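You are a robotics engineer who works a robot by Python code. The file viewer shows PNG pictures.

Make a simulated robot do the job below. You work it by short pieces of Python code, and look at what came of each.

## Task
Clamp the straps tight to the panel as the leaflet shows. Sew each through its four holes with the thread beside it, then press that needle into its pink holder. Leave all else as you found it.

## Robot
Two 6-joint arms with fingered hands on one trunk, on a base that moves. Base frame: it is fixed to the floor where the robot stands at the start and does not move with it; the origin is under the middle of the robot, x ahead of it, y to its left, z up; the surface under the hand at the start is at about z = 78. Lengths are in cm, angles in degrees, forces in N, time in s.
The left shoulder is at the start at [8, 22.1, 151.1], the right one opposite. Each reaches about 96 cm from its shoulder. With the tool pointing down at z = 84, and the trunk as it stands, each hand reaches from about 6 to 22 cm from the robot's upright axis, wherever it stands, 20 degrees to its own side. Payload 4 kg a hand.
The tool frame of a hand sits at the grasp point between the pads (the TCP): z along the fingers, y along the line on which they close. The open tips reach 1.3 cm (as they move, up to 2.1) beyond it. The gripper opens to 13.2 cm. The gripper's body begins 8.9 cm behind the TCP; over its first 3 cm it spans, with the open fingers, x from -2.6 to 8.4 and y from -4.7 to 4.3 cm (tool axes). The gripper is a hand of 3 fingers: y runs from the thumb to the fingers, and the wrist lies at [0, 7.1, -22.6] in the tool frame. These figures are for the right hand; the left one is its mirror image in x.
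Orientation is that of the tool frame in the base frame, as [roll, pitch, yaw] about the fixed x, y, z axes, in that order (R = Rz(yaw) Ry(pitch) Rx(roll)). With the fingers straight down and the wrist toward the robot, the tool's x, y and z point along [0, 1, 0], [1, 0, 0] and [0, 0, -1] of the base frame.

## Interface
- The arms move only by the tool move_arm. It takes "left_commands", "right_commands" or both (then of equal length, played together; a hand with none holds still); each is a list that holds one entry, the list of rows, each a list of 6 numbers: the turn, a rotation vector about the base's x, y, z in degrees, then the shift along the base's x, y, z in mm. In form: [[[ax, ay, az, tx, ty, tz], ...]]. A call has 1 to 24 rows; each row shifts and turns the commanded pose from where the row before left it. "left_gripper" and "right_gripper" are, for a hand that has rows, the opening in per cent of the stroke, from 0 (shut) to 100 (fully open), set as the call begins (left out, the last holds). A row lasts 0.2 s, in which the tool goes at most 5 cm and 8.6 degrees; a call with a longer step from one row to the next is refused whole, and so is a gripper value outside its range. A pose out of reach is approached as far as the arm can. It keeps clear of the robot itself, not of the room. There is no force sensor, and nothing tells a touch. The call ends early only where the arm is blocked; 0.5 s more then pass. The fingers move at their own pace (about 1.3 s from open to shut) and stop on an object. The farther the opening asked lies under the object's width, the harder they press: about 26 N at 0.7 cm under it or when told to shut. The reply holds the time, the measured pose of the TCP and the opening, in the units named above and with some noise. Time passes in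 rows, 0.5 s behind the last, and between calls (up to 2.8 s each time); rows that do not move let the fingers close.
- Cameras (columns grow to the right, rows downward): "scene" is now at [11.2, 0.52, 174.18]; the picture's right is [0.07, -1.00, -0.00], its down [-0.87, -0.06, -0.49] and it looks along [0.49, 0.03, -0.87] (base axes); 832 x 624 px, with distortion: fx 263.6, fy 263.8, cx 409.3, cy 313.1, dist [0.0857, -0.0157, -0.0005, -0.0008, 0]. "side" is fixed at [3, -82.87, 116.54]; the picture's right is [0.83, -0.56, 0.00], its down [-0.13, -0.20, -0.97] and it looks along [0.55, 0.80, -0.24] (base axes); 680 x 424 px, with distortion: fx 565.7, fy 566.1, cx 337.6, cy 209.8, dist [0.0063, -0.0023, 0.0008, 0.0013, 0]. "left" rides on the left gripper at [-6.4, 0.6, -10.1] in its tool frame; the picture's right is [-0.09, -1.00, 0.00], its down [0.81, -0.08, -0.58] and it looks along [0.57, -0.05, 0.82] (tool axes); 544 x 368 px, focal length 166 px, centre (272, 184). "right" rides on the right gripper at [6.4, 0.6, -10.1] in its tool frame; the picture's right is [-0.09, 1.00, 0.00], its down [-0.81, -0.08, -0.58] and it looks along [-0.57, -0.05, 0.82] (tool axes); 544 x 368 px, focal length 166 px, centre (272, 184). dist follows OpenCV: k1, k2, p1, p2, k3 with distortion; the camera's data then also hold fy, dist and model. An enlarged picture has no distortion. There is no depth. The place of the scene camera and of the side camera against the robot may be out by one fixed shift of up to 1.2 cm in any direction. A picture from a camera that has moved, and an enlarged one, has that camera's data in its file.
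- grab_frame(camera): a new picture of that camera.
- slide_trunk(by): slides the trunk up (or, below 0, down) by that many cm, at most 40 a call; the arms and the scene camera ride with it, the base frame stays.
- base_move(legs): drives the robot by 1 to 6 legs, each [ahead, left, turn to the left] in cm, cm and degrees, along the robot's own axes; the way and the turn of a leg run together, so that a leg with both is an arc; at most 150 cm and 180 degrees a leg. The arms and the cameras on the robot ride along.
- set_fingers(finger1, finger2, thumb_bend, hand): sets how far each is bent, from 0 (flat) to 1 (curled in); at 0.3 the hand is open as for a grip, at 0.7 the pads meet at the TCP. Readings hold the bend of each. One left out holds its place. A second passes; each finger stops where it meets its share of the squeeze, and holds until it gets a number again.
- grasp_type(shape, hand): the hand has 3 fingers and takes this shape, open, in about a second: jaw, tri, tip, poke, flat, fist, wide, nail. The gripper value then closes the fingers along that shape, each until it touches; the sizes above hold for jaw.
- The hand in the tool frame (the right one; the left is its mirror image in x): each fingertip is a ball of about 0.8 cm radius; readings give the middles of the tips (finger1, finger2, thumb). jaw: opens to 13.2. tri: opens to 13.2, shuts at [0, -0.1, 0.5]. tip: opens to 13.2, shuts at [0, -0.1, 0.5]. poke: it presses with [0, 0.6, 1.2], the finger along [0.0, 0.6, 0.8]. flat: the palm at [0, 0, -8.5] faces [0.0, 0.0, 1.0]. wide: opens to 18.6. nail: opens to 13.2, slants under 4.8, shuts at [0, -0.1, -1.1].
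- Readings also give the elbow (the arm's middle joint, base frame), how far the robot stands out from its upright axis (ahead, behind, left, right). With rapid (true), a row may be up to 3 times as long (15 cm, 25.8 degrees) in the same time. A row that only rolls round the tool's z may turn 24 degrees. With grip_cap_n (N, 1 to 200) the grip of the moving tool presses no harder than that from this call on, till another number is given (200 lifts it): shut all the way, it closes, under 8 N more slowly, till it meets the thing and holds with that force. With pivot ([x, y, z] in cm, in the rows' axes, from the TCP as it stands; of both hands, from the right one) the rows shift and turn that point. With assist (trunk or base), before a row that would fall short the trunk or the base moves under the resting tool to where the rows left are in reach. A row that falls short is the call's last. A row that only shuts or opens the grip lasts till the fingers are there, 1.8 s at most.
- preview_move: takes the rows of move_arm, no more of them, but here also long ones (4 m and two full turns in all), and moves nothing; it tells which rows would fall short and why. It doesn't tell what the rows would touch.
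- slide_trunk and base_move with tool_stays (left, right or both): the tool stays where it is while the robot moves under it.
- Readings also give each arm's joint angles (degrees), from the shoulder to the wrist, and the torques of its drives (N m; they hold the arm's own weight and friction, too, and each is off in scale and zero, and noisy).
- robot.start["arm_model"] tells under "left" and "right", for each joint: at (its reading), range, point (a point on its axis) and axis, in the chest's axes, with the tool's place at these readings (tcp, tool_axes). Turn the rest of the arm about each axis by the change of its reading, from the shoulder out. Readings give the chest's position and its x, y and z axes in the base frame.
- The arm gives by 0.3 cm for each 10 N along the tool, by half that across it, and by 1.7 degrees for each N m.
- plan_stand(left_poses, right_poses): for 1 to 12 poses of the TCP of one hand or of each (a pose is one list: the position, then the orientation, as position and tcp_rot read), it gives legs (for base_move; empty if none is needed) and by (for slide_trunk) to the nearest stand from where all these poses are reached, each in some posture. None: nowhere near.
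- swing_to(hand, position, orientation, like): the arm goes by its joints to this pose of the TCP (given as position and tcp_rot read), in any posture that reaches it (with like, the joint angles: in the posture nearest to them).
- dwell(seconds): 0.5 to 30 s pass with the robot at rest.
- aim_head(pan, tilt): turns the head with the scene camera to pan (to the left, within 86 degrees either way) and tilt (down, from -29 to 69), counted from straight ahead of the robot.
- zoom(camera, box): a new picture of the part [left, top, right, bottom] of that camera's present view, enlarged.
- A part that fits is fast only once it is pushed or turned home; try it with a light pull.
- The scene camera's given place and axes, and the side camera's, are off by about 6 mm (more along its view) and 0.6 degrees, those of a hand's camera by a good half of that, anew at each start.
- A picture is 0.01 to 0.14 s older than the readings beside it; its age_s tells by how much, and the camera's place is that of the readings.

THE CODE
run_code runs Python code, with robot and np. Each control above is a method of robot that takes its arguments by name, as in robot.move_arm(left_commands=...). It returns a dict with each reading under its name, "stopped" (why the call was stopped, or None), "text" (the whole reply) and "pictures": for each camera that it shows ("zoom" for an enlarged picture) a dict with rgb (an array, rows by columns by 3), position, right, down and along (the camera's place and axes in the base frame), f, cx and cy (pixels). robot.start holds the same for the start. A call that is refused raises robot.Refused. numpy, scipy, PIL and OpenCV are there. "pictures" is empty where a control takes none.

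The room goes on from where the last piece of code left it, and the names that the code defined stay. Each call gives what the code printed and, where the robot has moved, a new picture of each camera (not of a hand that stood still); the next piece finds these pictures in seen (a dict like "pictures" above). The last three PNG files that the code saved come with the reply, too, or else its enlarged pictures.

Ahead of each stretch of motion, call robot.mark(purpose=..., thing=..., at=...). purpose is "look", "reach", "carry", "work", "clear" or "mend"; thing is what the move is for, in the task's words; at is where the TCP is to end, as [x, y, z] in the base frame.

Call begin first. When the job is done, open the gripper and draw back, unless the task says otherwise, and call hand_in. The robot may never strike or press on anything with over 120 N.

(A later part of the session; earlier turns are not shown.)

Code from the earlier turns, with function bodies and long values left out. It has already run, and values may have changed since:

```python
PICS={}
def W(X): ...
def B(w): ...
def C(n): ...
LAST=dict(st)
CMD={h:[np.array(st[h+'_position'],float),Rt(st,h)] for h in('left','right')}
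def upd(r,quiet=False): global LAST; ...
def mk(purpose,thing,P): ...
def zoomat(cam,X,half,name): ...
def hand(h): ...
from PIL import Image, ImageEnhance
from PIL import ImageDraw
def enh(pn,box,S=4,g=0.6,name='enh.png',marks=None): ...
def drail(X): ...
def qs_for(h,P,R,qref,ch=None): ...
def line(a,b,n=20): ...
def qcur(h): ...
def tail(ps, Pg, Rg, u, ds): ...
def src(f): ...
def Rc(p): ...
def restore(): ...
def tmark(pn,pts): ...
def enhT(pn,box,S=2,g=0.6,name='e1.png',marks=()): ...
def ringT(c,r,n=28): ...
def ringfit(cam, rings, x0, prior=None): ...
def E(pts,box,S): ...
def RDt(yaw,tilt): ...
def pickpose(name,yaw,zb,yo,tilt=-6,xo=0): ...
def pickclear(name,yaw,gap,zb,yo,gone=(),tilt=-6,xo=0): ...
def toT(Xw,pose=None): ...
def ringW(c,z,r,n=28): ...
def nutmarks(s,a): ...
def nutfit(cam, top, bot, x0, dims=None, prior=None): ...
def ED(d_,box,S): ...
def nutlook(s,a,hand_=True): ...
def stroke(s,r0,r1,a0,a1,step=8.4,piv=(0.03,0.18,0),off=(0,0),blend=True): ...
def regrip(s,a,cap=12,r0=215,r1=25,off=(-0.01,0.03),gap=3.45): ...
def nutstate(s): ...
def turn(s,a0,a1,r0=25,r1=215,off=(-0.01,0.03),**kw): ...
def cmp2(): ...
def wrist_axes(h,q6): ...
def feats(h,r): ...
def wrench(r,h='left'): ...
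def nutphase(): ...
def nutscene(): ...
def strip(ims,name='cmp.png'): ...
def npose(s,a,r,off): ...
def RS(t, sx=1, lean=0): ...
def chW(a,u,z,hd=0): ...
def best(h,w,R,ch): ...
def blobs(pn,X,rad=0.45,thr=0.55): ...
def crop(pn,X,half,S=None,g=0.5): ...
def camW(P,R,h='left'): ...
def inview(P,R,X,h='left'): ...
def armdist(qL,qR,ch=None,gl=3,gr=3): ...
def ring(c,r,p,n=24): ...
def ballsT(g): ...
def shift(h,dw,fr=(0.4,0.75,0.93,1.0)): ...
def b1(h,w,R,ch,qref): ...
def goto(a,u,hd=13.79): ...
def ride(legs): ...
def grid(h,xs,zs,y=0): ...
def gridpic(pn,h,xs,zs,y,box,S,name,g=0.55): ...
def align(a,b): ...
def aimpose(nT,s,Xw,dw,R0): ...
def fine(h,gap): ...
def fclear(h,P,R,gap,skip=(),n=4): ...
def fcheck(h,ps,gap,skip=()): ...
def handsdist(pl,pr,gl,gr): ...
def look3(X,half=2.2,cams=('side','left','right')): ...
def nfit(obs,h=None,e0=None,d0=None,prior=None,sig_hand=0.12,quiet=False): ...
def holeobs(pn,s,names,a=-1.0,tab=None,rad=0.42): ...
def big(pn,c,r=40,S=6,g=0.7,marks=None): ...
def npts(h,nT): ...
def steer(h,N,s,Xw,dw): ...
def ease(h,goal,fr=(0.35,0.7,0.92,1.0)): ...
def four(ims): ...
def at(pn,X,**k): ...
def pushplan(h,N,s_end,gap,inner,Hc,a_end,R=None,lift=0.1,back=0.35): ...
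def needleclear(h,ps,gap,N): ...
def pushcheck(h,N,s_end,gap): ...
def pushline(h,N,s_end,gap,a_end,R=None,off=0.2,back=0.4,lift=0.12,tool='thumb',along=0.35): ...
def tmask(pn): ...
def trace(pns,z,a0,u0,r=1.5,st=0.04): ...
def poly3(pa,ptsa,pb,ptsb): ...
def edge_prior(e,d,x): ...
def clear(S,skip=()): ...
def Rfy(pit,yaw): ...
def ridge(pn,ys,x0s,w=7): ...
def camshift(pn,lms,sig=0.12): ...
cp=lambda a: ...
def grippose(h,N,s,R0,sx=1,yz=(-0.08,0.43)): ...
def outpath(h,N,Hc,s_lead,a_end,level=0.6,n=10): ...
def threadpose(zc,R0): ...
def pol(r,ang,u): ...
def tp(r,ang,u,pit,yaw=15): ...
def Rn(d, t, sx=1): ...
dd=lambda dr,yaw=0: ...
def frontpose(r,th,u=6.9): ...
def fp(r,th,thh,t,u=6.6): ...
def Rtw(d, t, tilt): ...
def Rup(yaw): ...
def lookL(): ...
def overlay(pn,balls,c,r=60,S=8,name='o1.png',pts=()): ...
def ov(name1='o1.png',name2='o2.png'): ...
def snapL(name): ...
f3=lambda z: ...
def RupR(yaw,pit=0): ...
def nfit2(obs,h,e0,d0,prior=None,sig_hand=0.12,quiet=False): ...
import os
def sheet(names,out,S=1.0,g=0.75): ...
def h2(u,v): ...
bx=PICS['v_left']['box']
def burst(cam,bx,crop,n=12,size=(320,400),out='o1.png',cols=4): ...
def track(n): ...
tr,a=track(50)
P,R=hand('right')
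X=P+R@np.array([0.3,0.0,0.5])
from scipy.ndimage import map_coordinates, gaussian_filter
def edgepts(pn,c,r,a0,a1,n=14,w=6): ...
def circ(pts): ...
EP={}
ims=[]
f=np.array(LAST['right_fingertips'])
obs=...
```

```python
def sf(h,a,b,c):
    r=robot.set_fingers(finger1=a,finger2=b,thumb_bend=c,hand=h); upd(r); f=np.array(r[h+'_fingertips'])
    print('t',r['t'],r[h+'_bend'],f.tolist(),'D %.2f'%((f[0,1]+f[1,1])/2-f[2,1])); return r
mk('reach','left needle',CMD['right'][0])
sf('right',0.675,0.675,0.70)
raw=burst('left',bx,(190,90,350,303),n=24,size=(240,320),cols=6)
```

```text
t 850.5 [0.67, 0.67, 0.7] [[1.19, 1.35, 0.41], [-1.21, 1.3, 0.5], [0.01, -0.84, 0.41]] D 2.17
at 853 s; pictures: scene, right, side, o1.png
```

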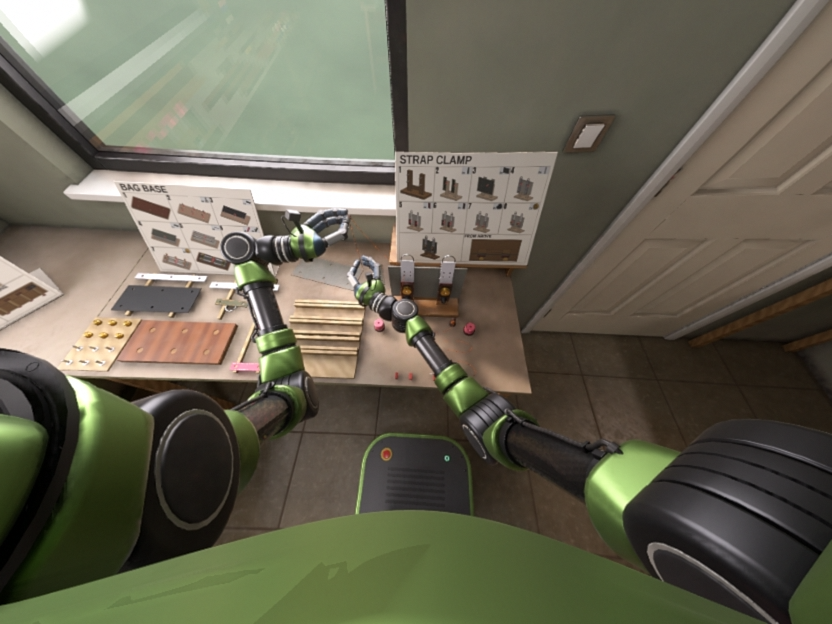

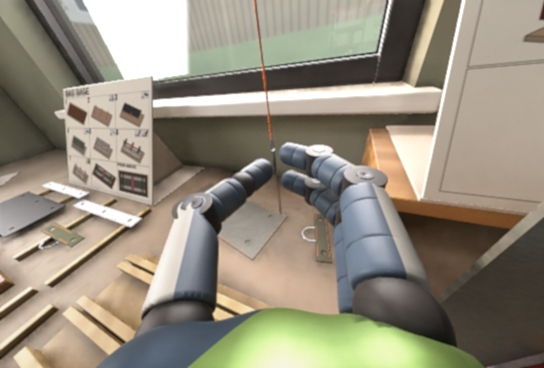

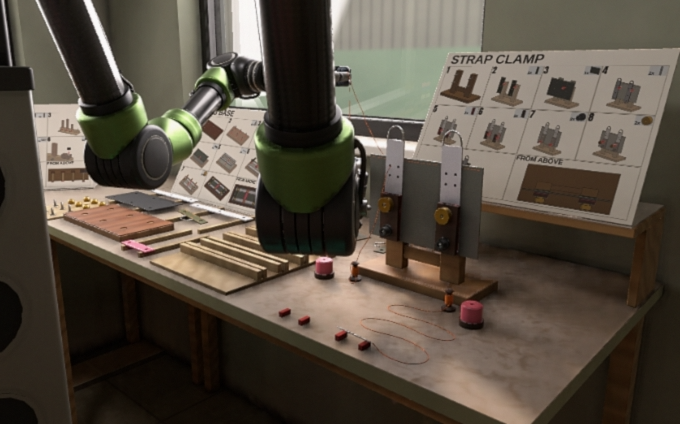

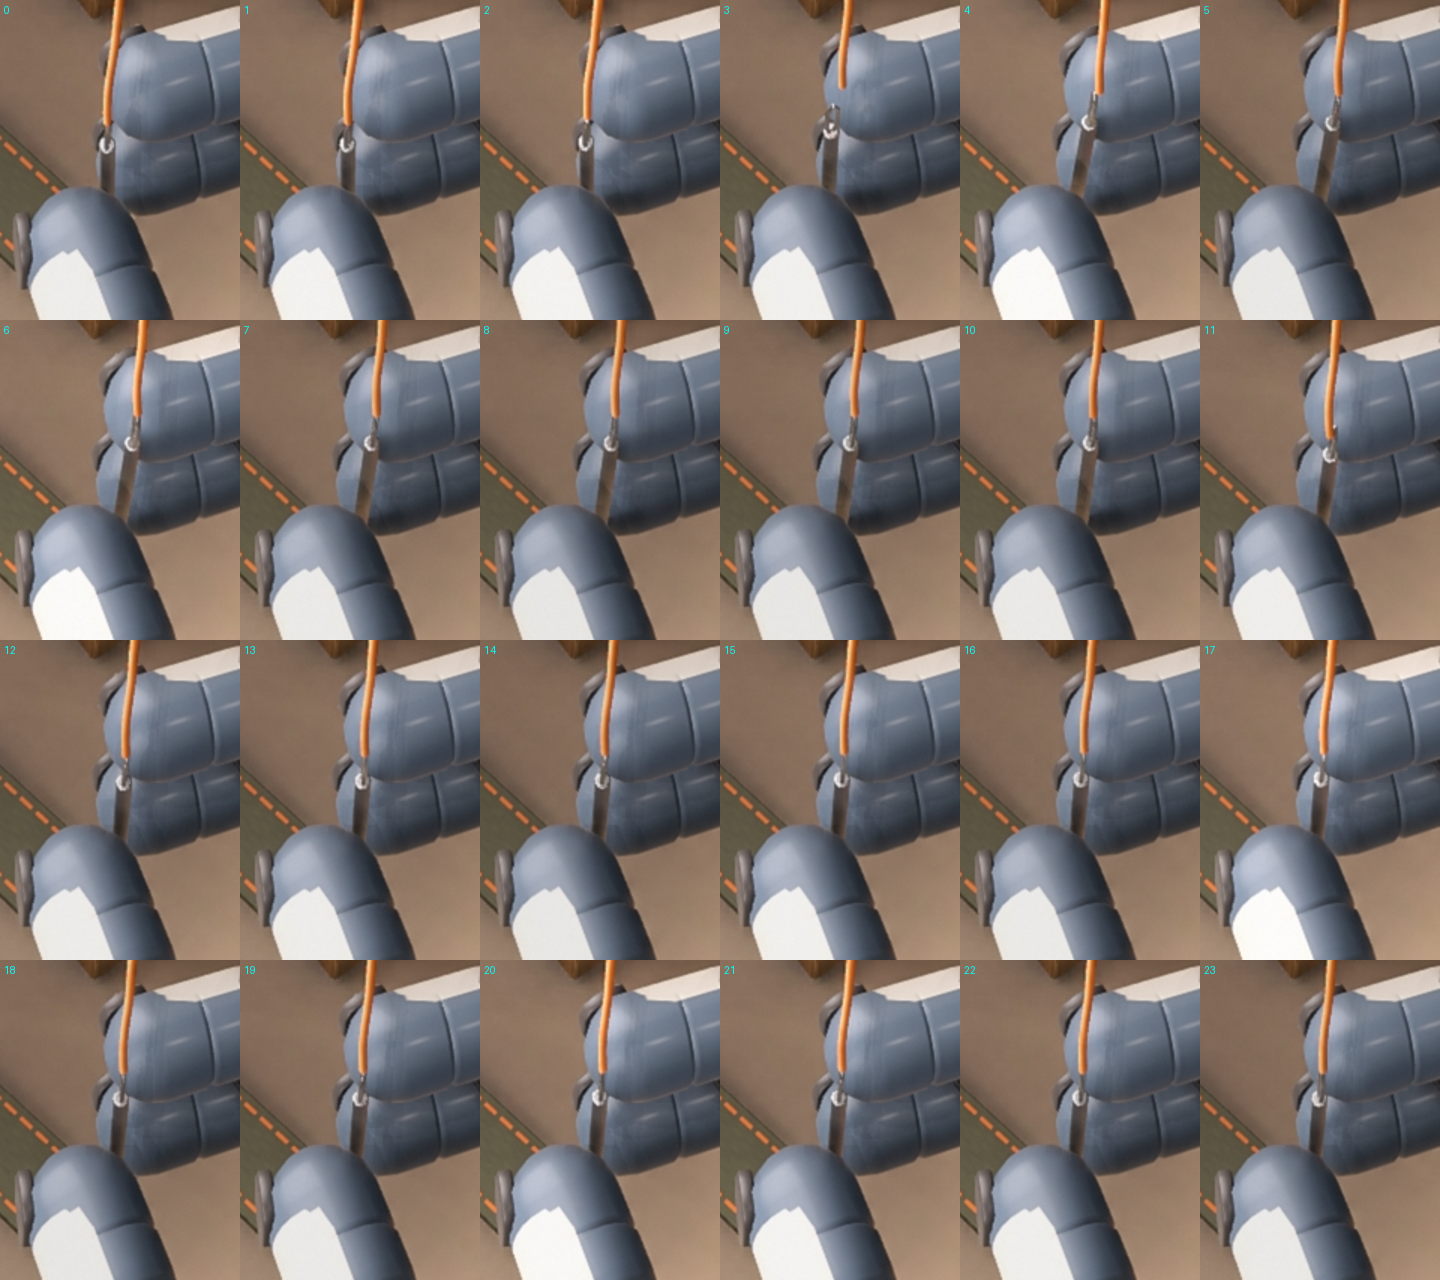

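```python
def track(n,show=None):
    out=[]
    for i in range(n):
        a8=robot.zoom(camera='left',box=[float(b) for b in bx])['pictures']['zoom']['rgb']; a=a8.astype(float)
        o=np.clip(a[...,0]-a[...,2]-90,0,None)[110:220,200:340]
        rows=np.where(o.sum(1)>20)[0]
        r0=rows.max(); w=o[max(r0-10,0):r0-2].sum(0); out.append((200+(w*np.arange(140)).sum()/max(w.sum(),1),110+r0))
    Image.fromarray(a8).crop((150,60,390,300)).resize((600,600),Image.BICUBIC).save('o1.png')
    tr=np.array(out); print(tr[:,0].round(1).tolist()); print(tr[:,1].astype(int).tolist()); return tr
tr=track(60)
```

```text
[217.9, 217.8, 217.9, 217.9, 217.9, 217.9, 217.8, 217.8, 217.9, 217.9, 217.9, 217.9, 217.8, 217.8, 217.8, 217.9, 217.8, 217.9, 217.9, 217.9, 217.8, 217.9, 217.9, 217.8, 217.9, 217.9, 217.8, 217.8, 217.8, 217.8, 217.9, 217.9, 217.8, 217.8, 217.8, 217.9, 217.9, 217.9, 217.9, 217.8, 217.8, 217.9, 217.8, 217.9, 217.9, 217.8, 217.9, 217.8, 217.9, 217.9, 217.9, 217.9, 217.7, 217.8, 217.8, 217.9, 217.9, 217.8, 217.8, 217.8]
[216, 216, 216, 216, 216, 216, 216, 216, 216, 216, 216, 216, 216, 216, 216, 216, 216, 216, 216, 216, 216, 216, 216, 216, 216, 216, 216, 216, 216, 216, 216, 216, 216, 216, 216, 216, 216, 216, 216, 216, 216, 216, 216, 216, 216, 216, 216, 216, 216, 216, 216, 216, 216, 216, 216, 216, 216, 216, 216, 216]
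at 861 s; pictures: o1.png
```

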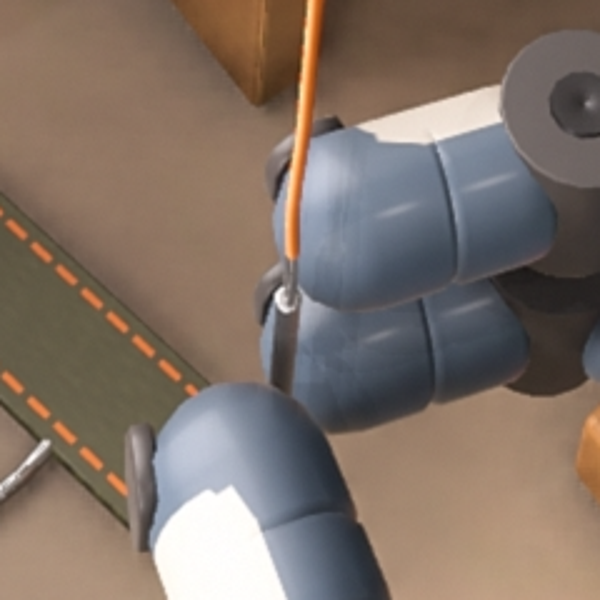

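```python
def track(n,show=None):
    out=[]
    for i in range(n):
        a8=robot.zoom(camera='left',box=[float(b) for b in bx])['pictures']['zoom']['rgb']; a=a8.astype(float)
        o=np.clip(a[...,0]-a[...,2]-90,0,None)[110:195,225:340]
        rows=np.where(o.sum(1)>20)[0]
        r0=rows.max(); w=o[max(r0-10,0):r0-2].sum(0); out.append((225+(w*np.arange(115)).sum()/max(w.sum(),1),110+r0))
    Image.fromarray(a8).crop((150,60,390,300)).resize((600,600),Image.BICUBIC).save('o1.png')
    tr=np.array(out); print(tr[:,0].round(1).tolist()); print(tr[:,1].astype(int).tolist()); return tr
tr=track(60)
```

```text
[266.4, 266.5, 266.5, 266.5, 266.5, 266.5, 266.5, 266.5, 266.6, 266.5, 266.5, 266.5, 266.6, 266.5, 266.6, 266.7, 266.7, 266.7, 266.7, 266.6, 266.5, 266.6, 266.6, 266.5, 266.5, 266.7, 266.5, 266.5, 266.5, 266.6, 266.5, 266.5, 266.5, 266.5, 266.6, 266.6, 266.6, 266.6, 266.6, 266.7, 266.8, 266.9, 266.8, 266.8, 266.8, 266.7, 266.8, 267.0, 267.0, 266.9, 266.8, 266.9, 266.9, 267.3, 267.3, 267.1, 267.0, 266.9, 266.9, 266.9]
[162, 162, 162, 162, 162, 162, 162, 162, 162, 162, 162, 162, 162, 162, 162, 162, 162, 162, 162, 162, 162, 162, 162, 162, 161, 162, 162, 162, 162, 162, 162, 161, 162, 162, 162, 162, 162, 162, 162, 162, 162, 162, 162, 162, 162, 162, 162, 162, 162, 162, 162, 162, 162, 162, 162, 162, 162, 162, 162, 162]
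at 869 s; pictures: o1.png
```

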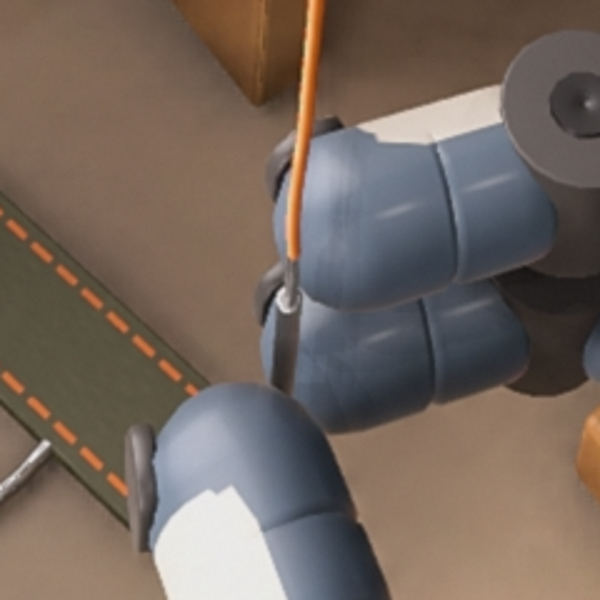

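```python
r=robot.set_fingers(finger1=0.703,finger2=0.703,hand='right'); upd(r); f=np.array(r['right_fingertips']); print(r['t'],f.tolist(),'D %.2f'%((f[0,1]+f[1,1])/2-f[2,1]))
raw=burst('left',bx,(190,90,350,303),n=18,size=(240,320),cols=6,out='o2.png')
tr=track(40)
```

```text
872.6 [[1.21, 0.88, 0.52], [-1.19, 0.89, 0.47], [0.01, -0.84, 0.41]] D 1.73
[250.5, 250.7, 251.1, 254.9, 254.2, 253.9, 255.8, 255.3, 254.5, 254.5, 256.5, 252.1, 251.3, 253.3, 256.3, 259.2, 251.2, 251.4, 251.2, 252.8, 257.8, 255.2, 255.7, 255.3, 256.6, 256.5, 256.4, 244.5, 225.4, 227.5, 231.6, 233.7, 245.4, 241.4, 232.4, 246.9, 250.2, 250.9, 251.4, 253.1]
[152, 154, 156, 160, 160, 160, 163, 160, 160, 159, 162, 159, 165, 168, 169, 166, 167, 165, 163, 162, 162, 162, 163, 162, 168, 163, 163, 164, 162, 174, 172, 172, 171, 157, 141, 165, 167, 165, 164, 163]
at 879 s; pictures: scene, right, side, o2.png, o1.png
```

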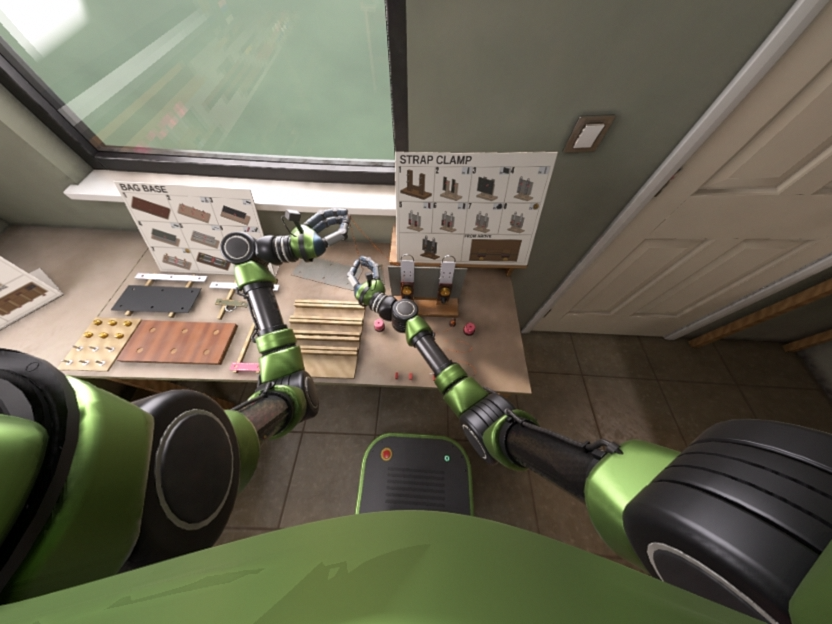

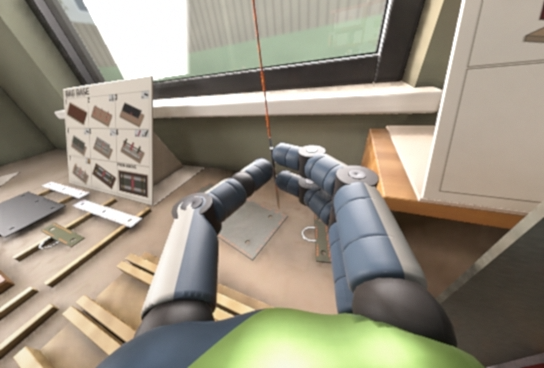

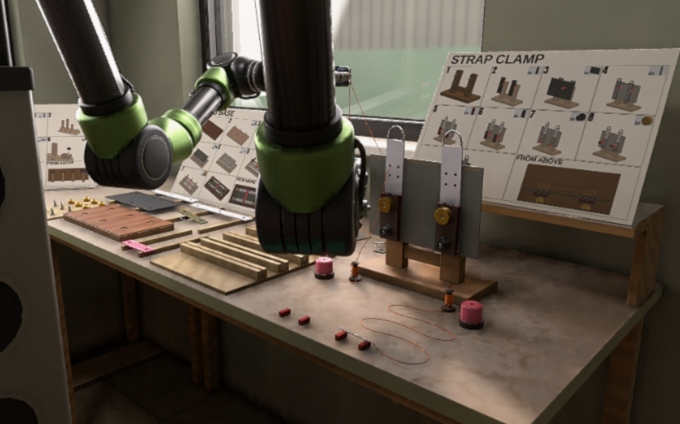

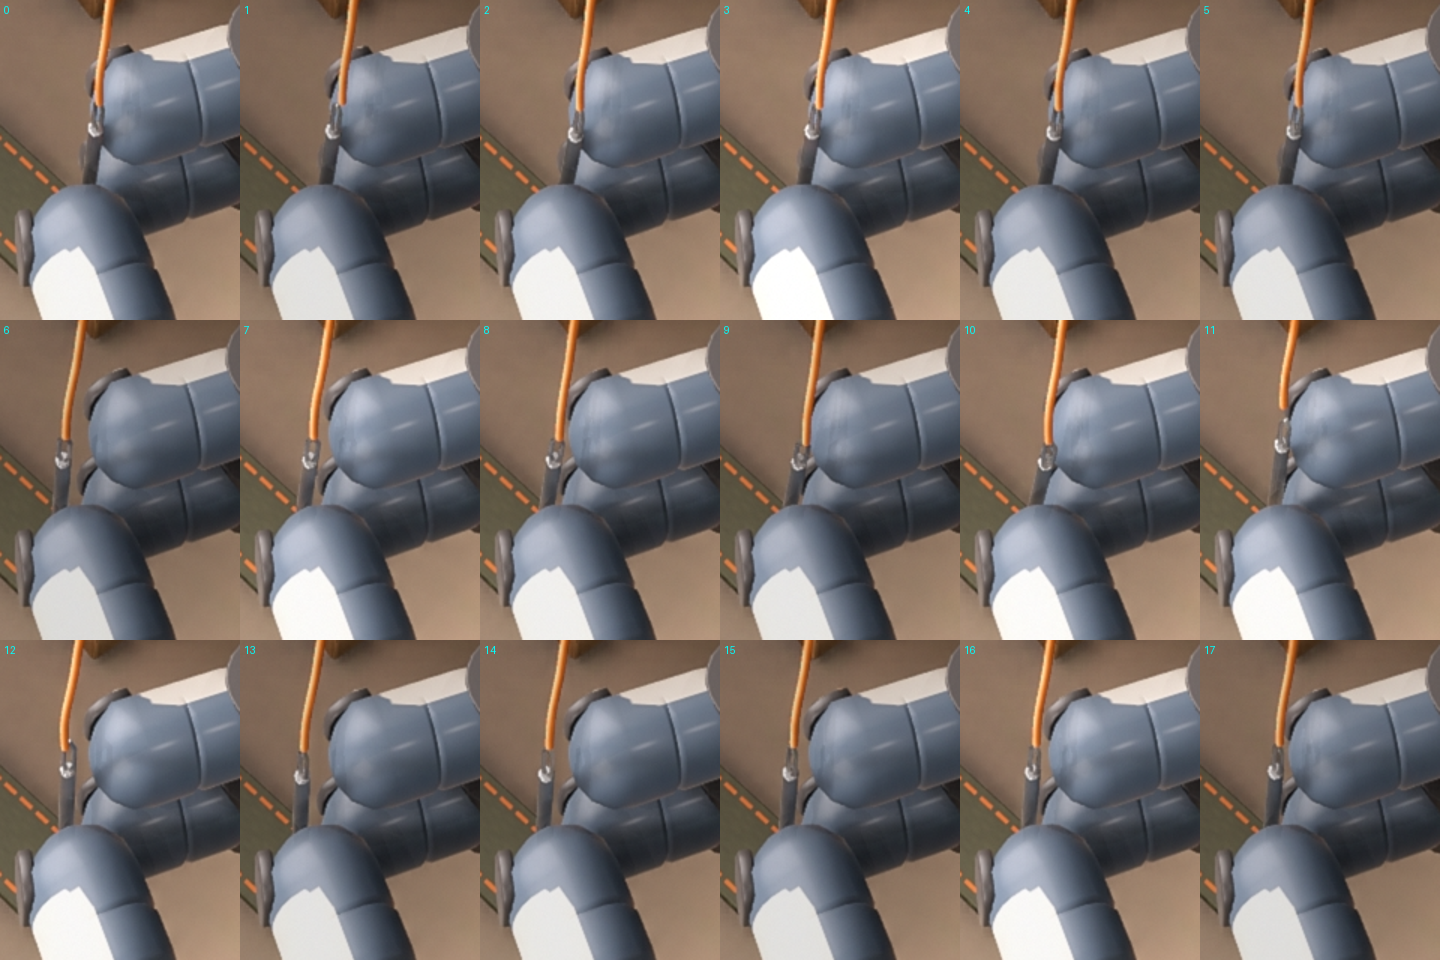

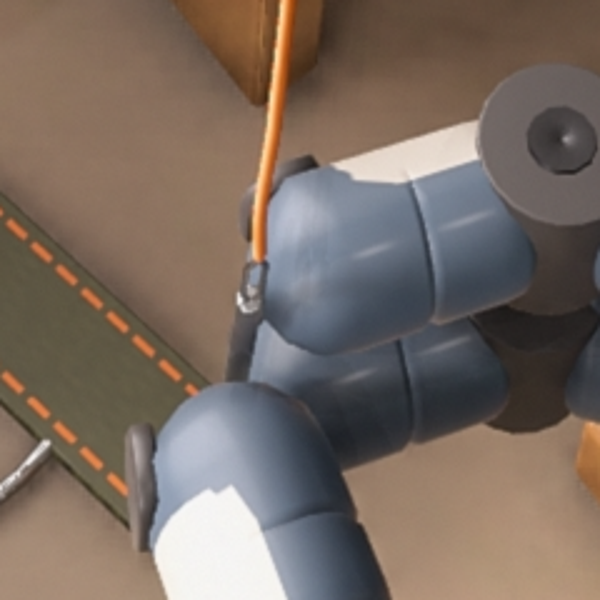

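```python
r=robot.set_fingers(finger1=0.665,finger2=0.665,hand='right'); upd(r); print(r['t'],r['right_fingertips'])
tr=track(70)
```

```text
883.0 [[1.35, 1.46, 0.53], [-1.19, 1.4, 0.55], [0.01, -0.84, 0.41]]
[276.5, 275.8, 275.5, 274.7, 274.1, 273.4, 272.7, 271.5, 270.6, 270.3, 269.9, 269.4, 268.9, 268.5, 268.3, 268.2, 268.1, 268.0, 267.7, 267.4, 267.1, 267.1, 267.1, 266.9, 266.6, 266.5, 266.5, 266.5, 266.5, 266.5, 266.6, 266.5, 266.4, 266.4, 266.5, 266.5, 266.5, 266.5, 266.4, 266.3, 266.4, 266.5, 266.5, 266.5, 266.5, 266.5, 266.5, 267.0, 267.1, 267.3, 267.1, 267.1, 267.1, 267.1, 267.2, 267.2, 267.2, 267.3, 267.3, 267.3, 267.3, 267.3, 267.3, 267.2, 267.2, 267.2, 267.2, 267.3, 267.3, 267.3]
[167, 167, 166, 166, 165, 166, 164, 165, 165, 164, 164, 163, 164, 163, 163, 163, 163, 163, 163, 163, 163, 162, 162, 162, 162, 162, 162, 162, 162, 162, 162, 162, 162, 162, 162, 162, 162, 162, 162, 162, 162, 162, 162, 162, 163, 162, 162, 163, 162, 163, 162, 162, 162, 162, 163, 162, 163, 163, 162, 163, 162, 163, 163, 162, 163, 163, 163, 163, 163, 162]
at 889 s; pictures: scene, right, side, o1.png
```

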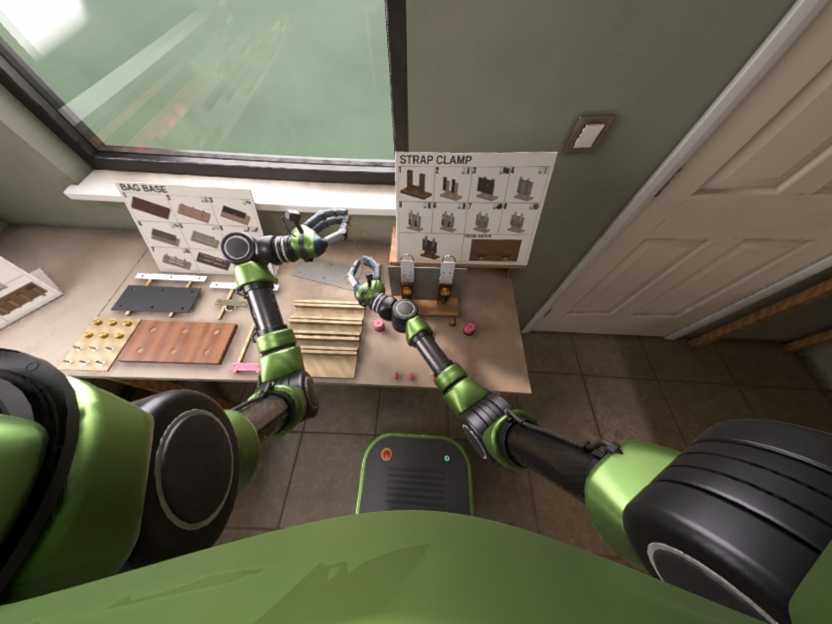

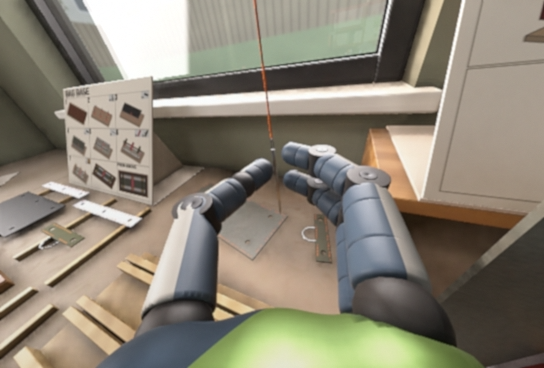

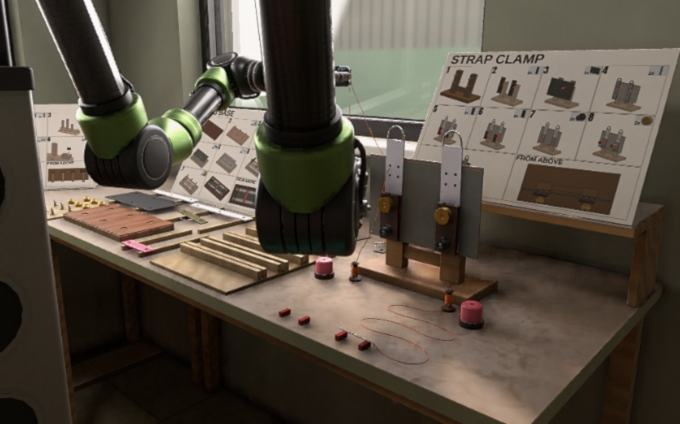

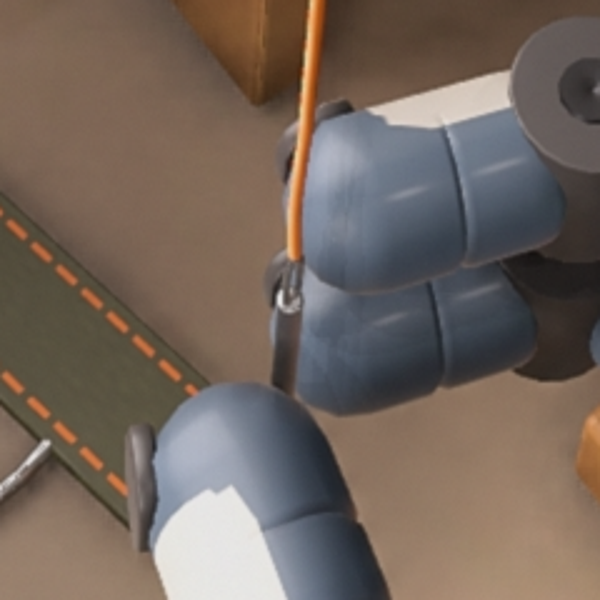

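```python
r=robot.set_fingers(finger1=0.717,finger2=0.717,hand='right'); upd(r); f=np.array(r['right_fingertips']); print(r['t'],f.tolist(),'D %.2f'%((f[0,1]+f[1,1])/2-f[2,1]))
raw=burst('left',bx,(190,90,350,303),n=12,size=(240,320),cols=6,out='o2.png')
tr=track(40)
```

```text
893.3 [[1.18, 0.68, 0.53], [-1.28, 0.7, 0.52], [0.01, -0.84, 0.41]] D 1.53
[230.2, 246.4, 241.2, 241.7, 246.3, 243.7, 248.4, 248.5, 247.6, 247.2, 246.3, 244.5, 246.5, 249.1, 243.3, 239.3, 241.4, 243.3, 244.4, 245.5, 247.3, 246.3, 246.3, 248.4, 248.2, 247.5, 245.4, 248.3, 248.5, 245.9, 230.4, 232.6, 235.5, 238.4, 241.3, 242.9, 245.2, 247.4, 245.3, 247.2]
[134, 157, 146, 147, 159, 162, 160, 161, 161, 162, 162, 161, 160, 162, 162, 163, 161, 161, 161, 162, 160, 162, 161, 161, 161, 160, 162, 161, 162, 163, 167, 165, 163, 163, 161, 160, 159, 161, 163, 161]
at 899 s; pictures: scene, right, side, o2.png, o1.png
```

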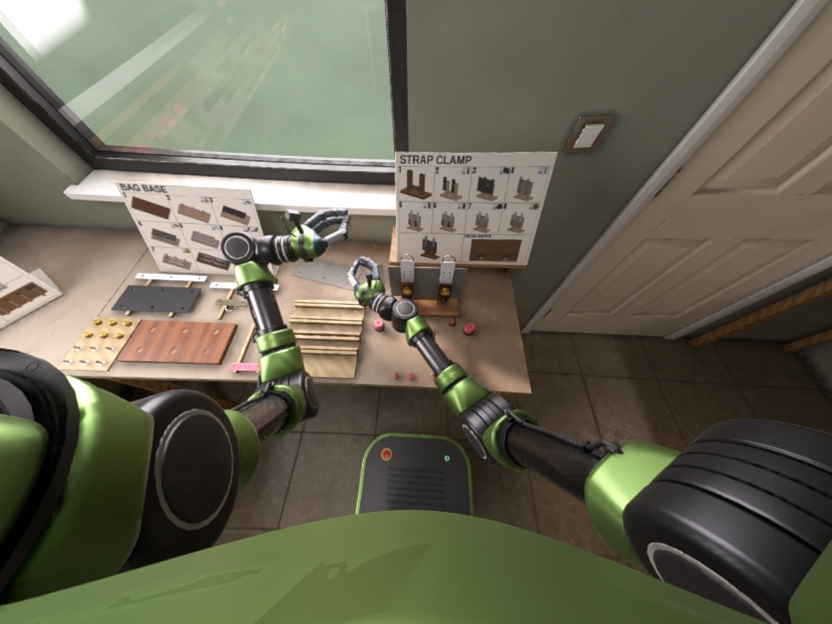

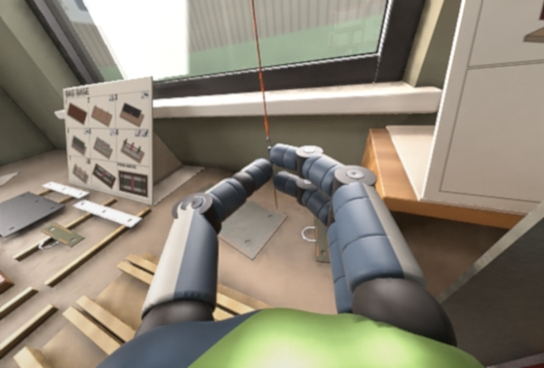

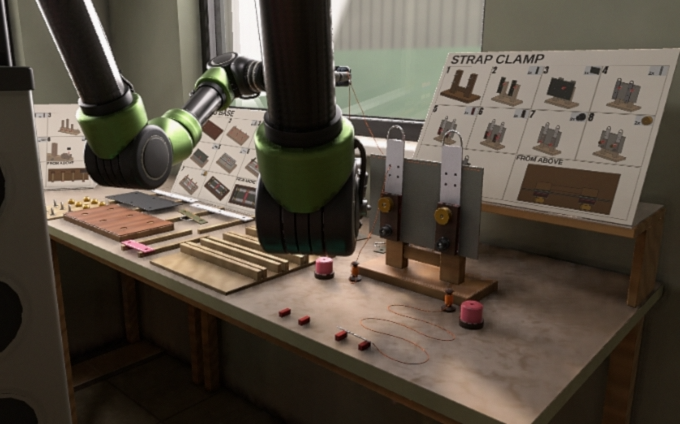

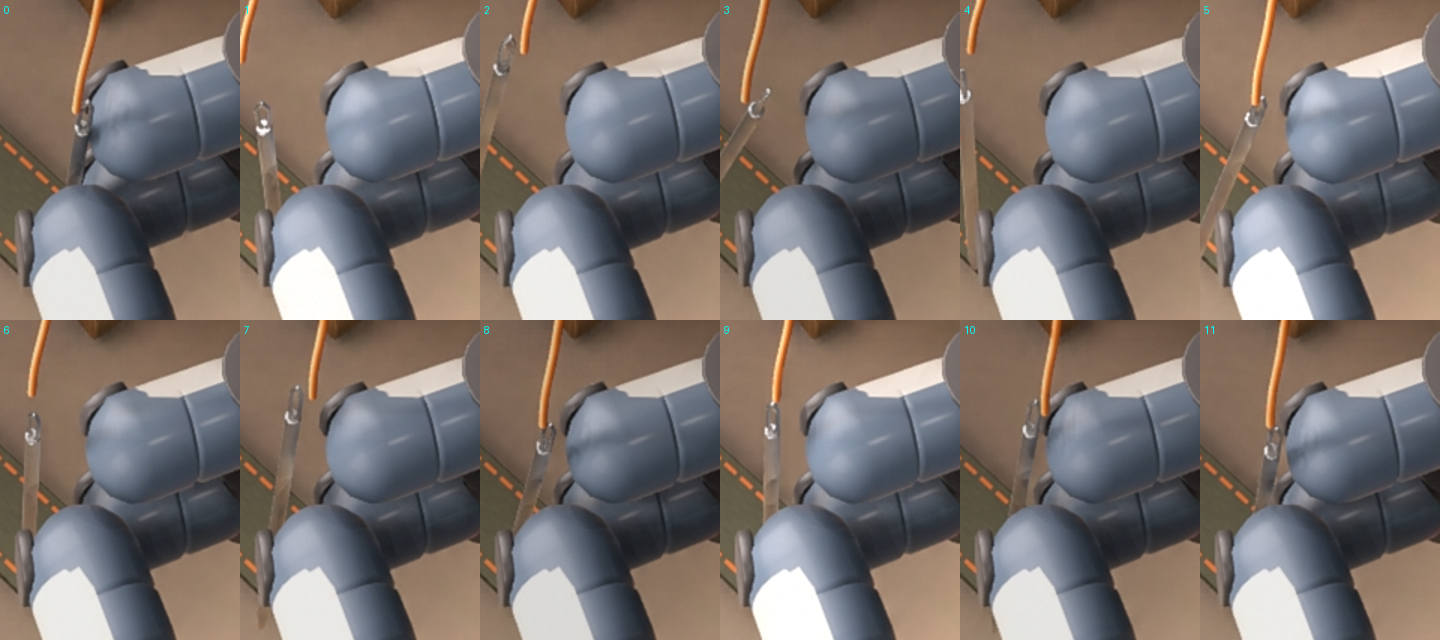

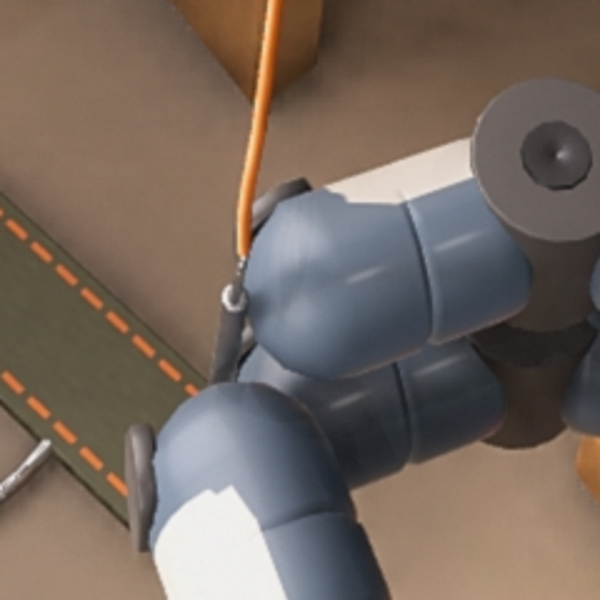

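```python
r=robot.set_fingers(thumb_bend=0.62,hand='right'); upd(r); print(r['t'],r['right_fingertips'])
tr=track(80)
```

```text
903.0 [[1.14, 0.61, 0.34], [-1.19, 0.56, 0.33], [-0.04, -1.65, 0.42]]
[257.5, 256.0, 254.8, 253.7, 253.4, 253.1, 253.4, 253.9, 253.9, 253.3, 254.3, 254.2, 253.4, 252.4, 251.9, 252.6, 252.5, 258.4, 251.9, 252.3, 261.9, 253.4, 254.1, 262.4, 261.0, 260.5, 260.3, 257.6, 259.4, 256.4, 257.1, 248.2, 238.9, 232.2, 238.0, 238.1, 238.4, 239.1, 238.8, 239.6, 240.2, 241.5, 240.8, 239.9, 241.2, 242.2, 241.2, 240.6, 241.4, 241.8, 241.1, 240.8, 242.2, 240.8, 240.7, 245.0, 251.4, 246.5, 249.7, 253.5, 251.1, 253.8, 255.8, 254.1, 256.5, 258.1, 256.4, 257.9, 258.5, 258.1, 257.8, 255.9, 255.9, 256.0, 256.3, 256.5, 256.5, 256.4, 256.4, 256.4]
[169, 169, 170, 169, 169, 170, 171, 171, 172, 172, 172, 172, 173, 175, 173, 180, 179, 175, 181, 181, 177, 183, 179, 178, 176, 176, 177, 176, 183, 183, 177, 194, 194, 194, 194, 194, 194, 194, 194, 194, 194, 194, 194, 194, 194, 194, 194, 194, 194, 194, 194, 194, 194, 194, 194, 194, 192, 194, 194, 184, 194, 187, 180, 186, 182, 177, 181, 180, 176, 174, 175, 173, 173, 173, 174, 174, 174, 175, 175, 175]
at 910 s; pictures: scene, right, side, o1.png
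```

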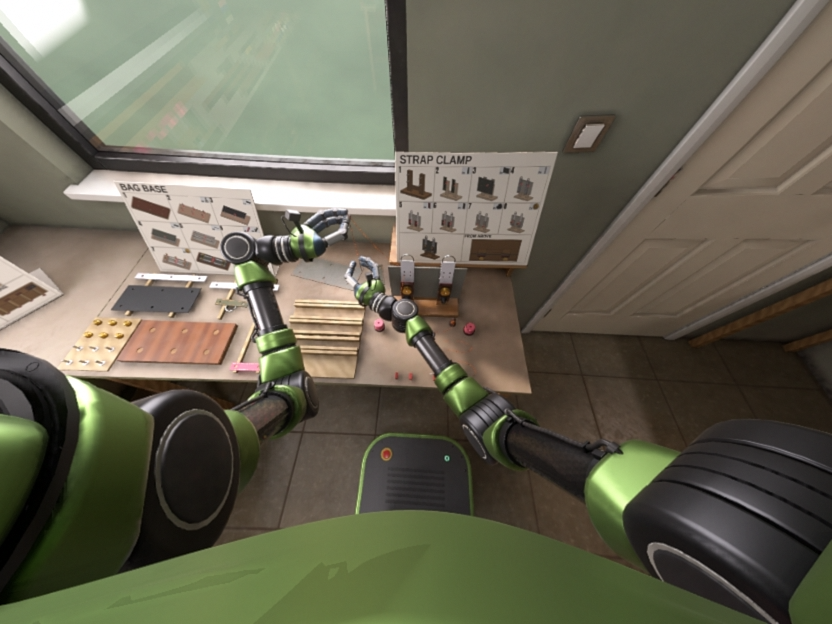

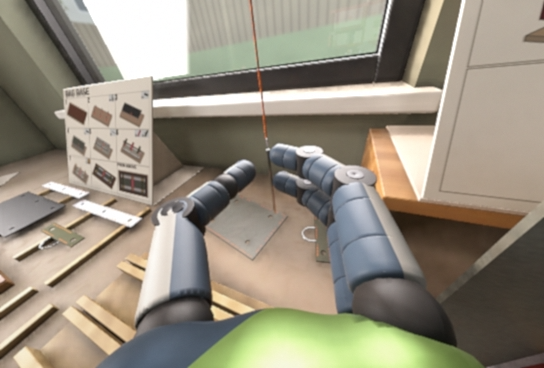

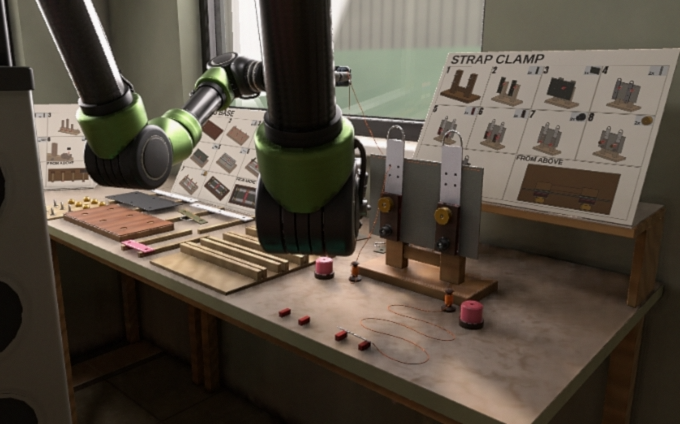

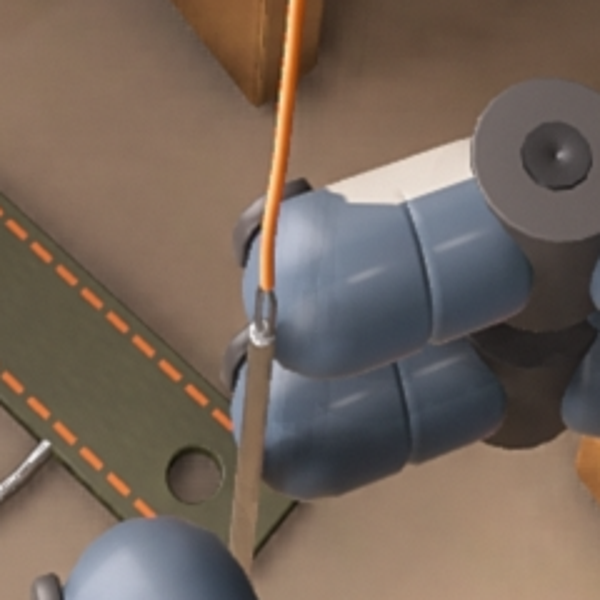

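```python
for i,(n,bx_) in enumerate((('p_s',[230,120,480,290]),('p_l2',[190,50,380,270]),('m_s',[230,330,450,424]))):
    print(n,PICS[n]['rgb'].shape)
    enh(n,bx_,5,g=0.6,name=f'o{i+1}.png')
```

```text
p_s (423, 680, 3)
p_l2 (368, 544, 3)
m_s (423, 680, 3)
at 910 s; pictures: o1.png, o2.png, o3.png
```

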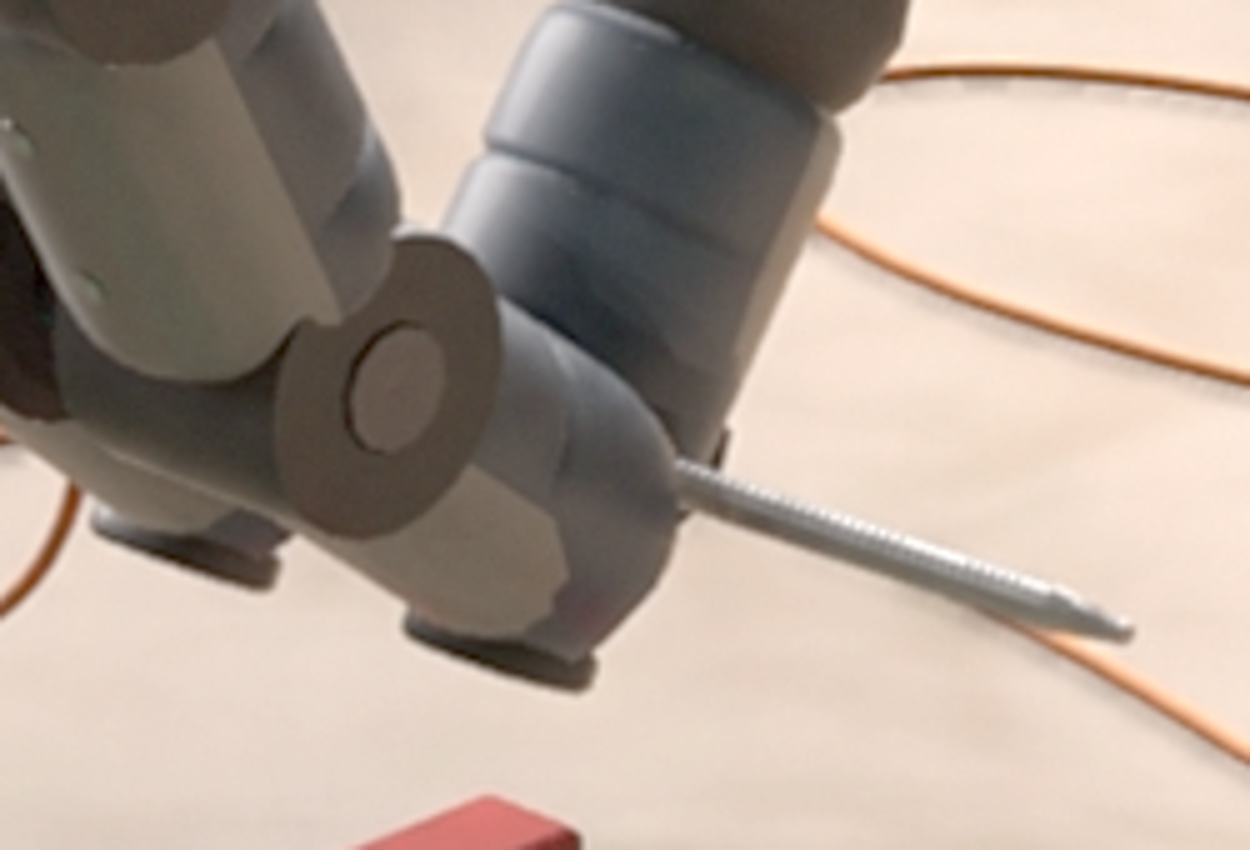

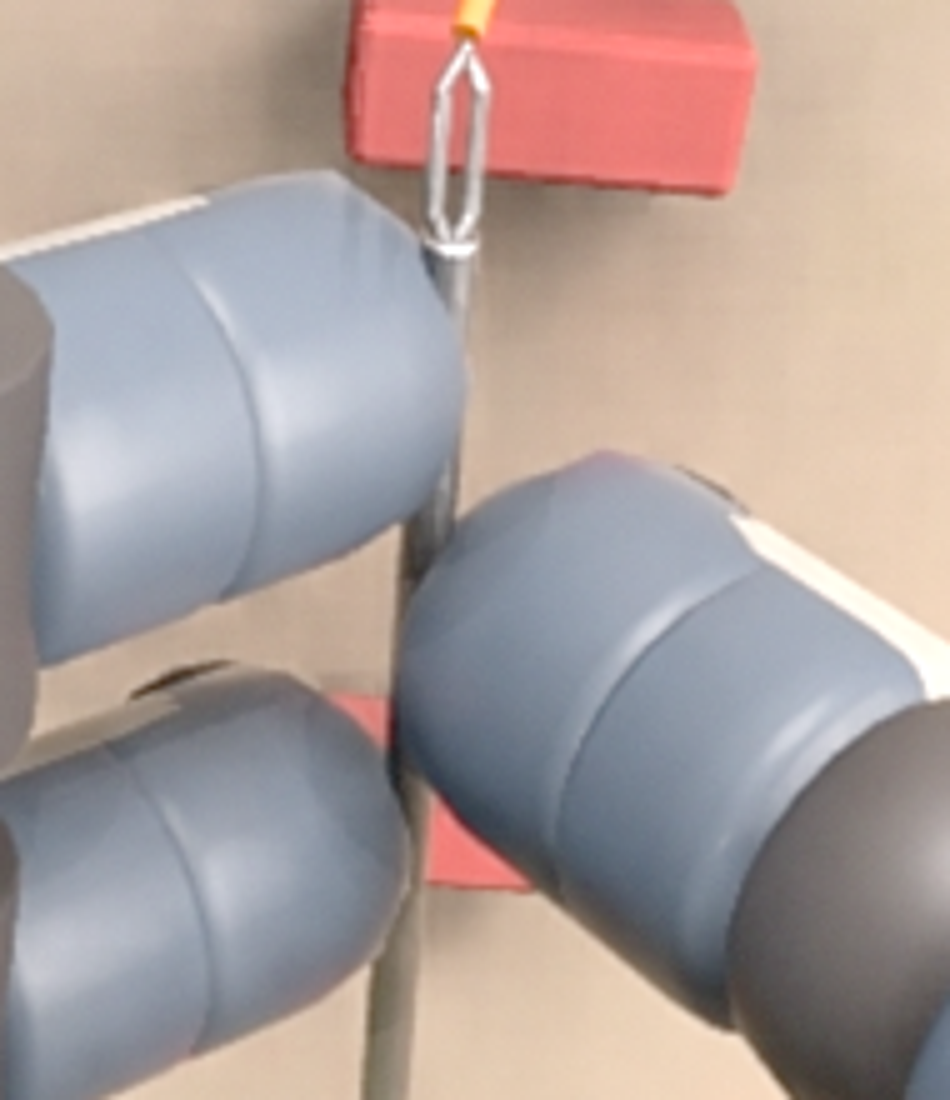

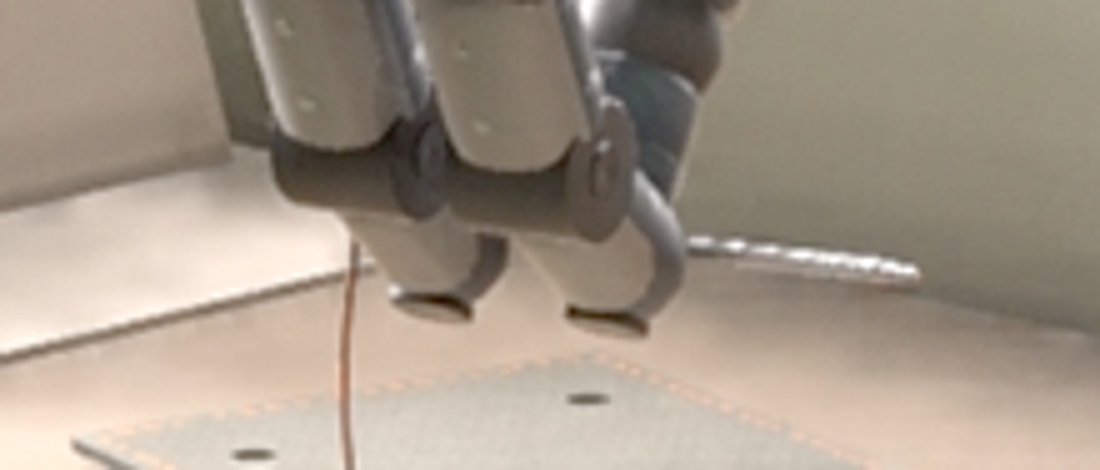

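```python
a=enh('p_l',[250,60,330,140],6,g=0.8,name='tmp_.png'); b=enh('nR_s',[500,260,600,340],6,g=0.8,name='tmp_.png')
im=Image.new('RGB',(1100,960)); im.paste(a,(0,0)); im.paste(b,(490,0))
c=enh('nL_s',[0,0,680,423],1,g=0.8,name='tmp_.png'); im.paste(c,(0,490)); os.remove('tmp_.png')
im.save('o1.png')
print(W(C('nR_s')['position']))
```

```text
[-82.76 -54.39 116.25]
at 910 s; pictures: o1.png
```

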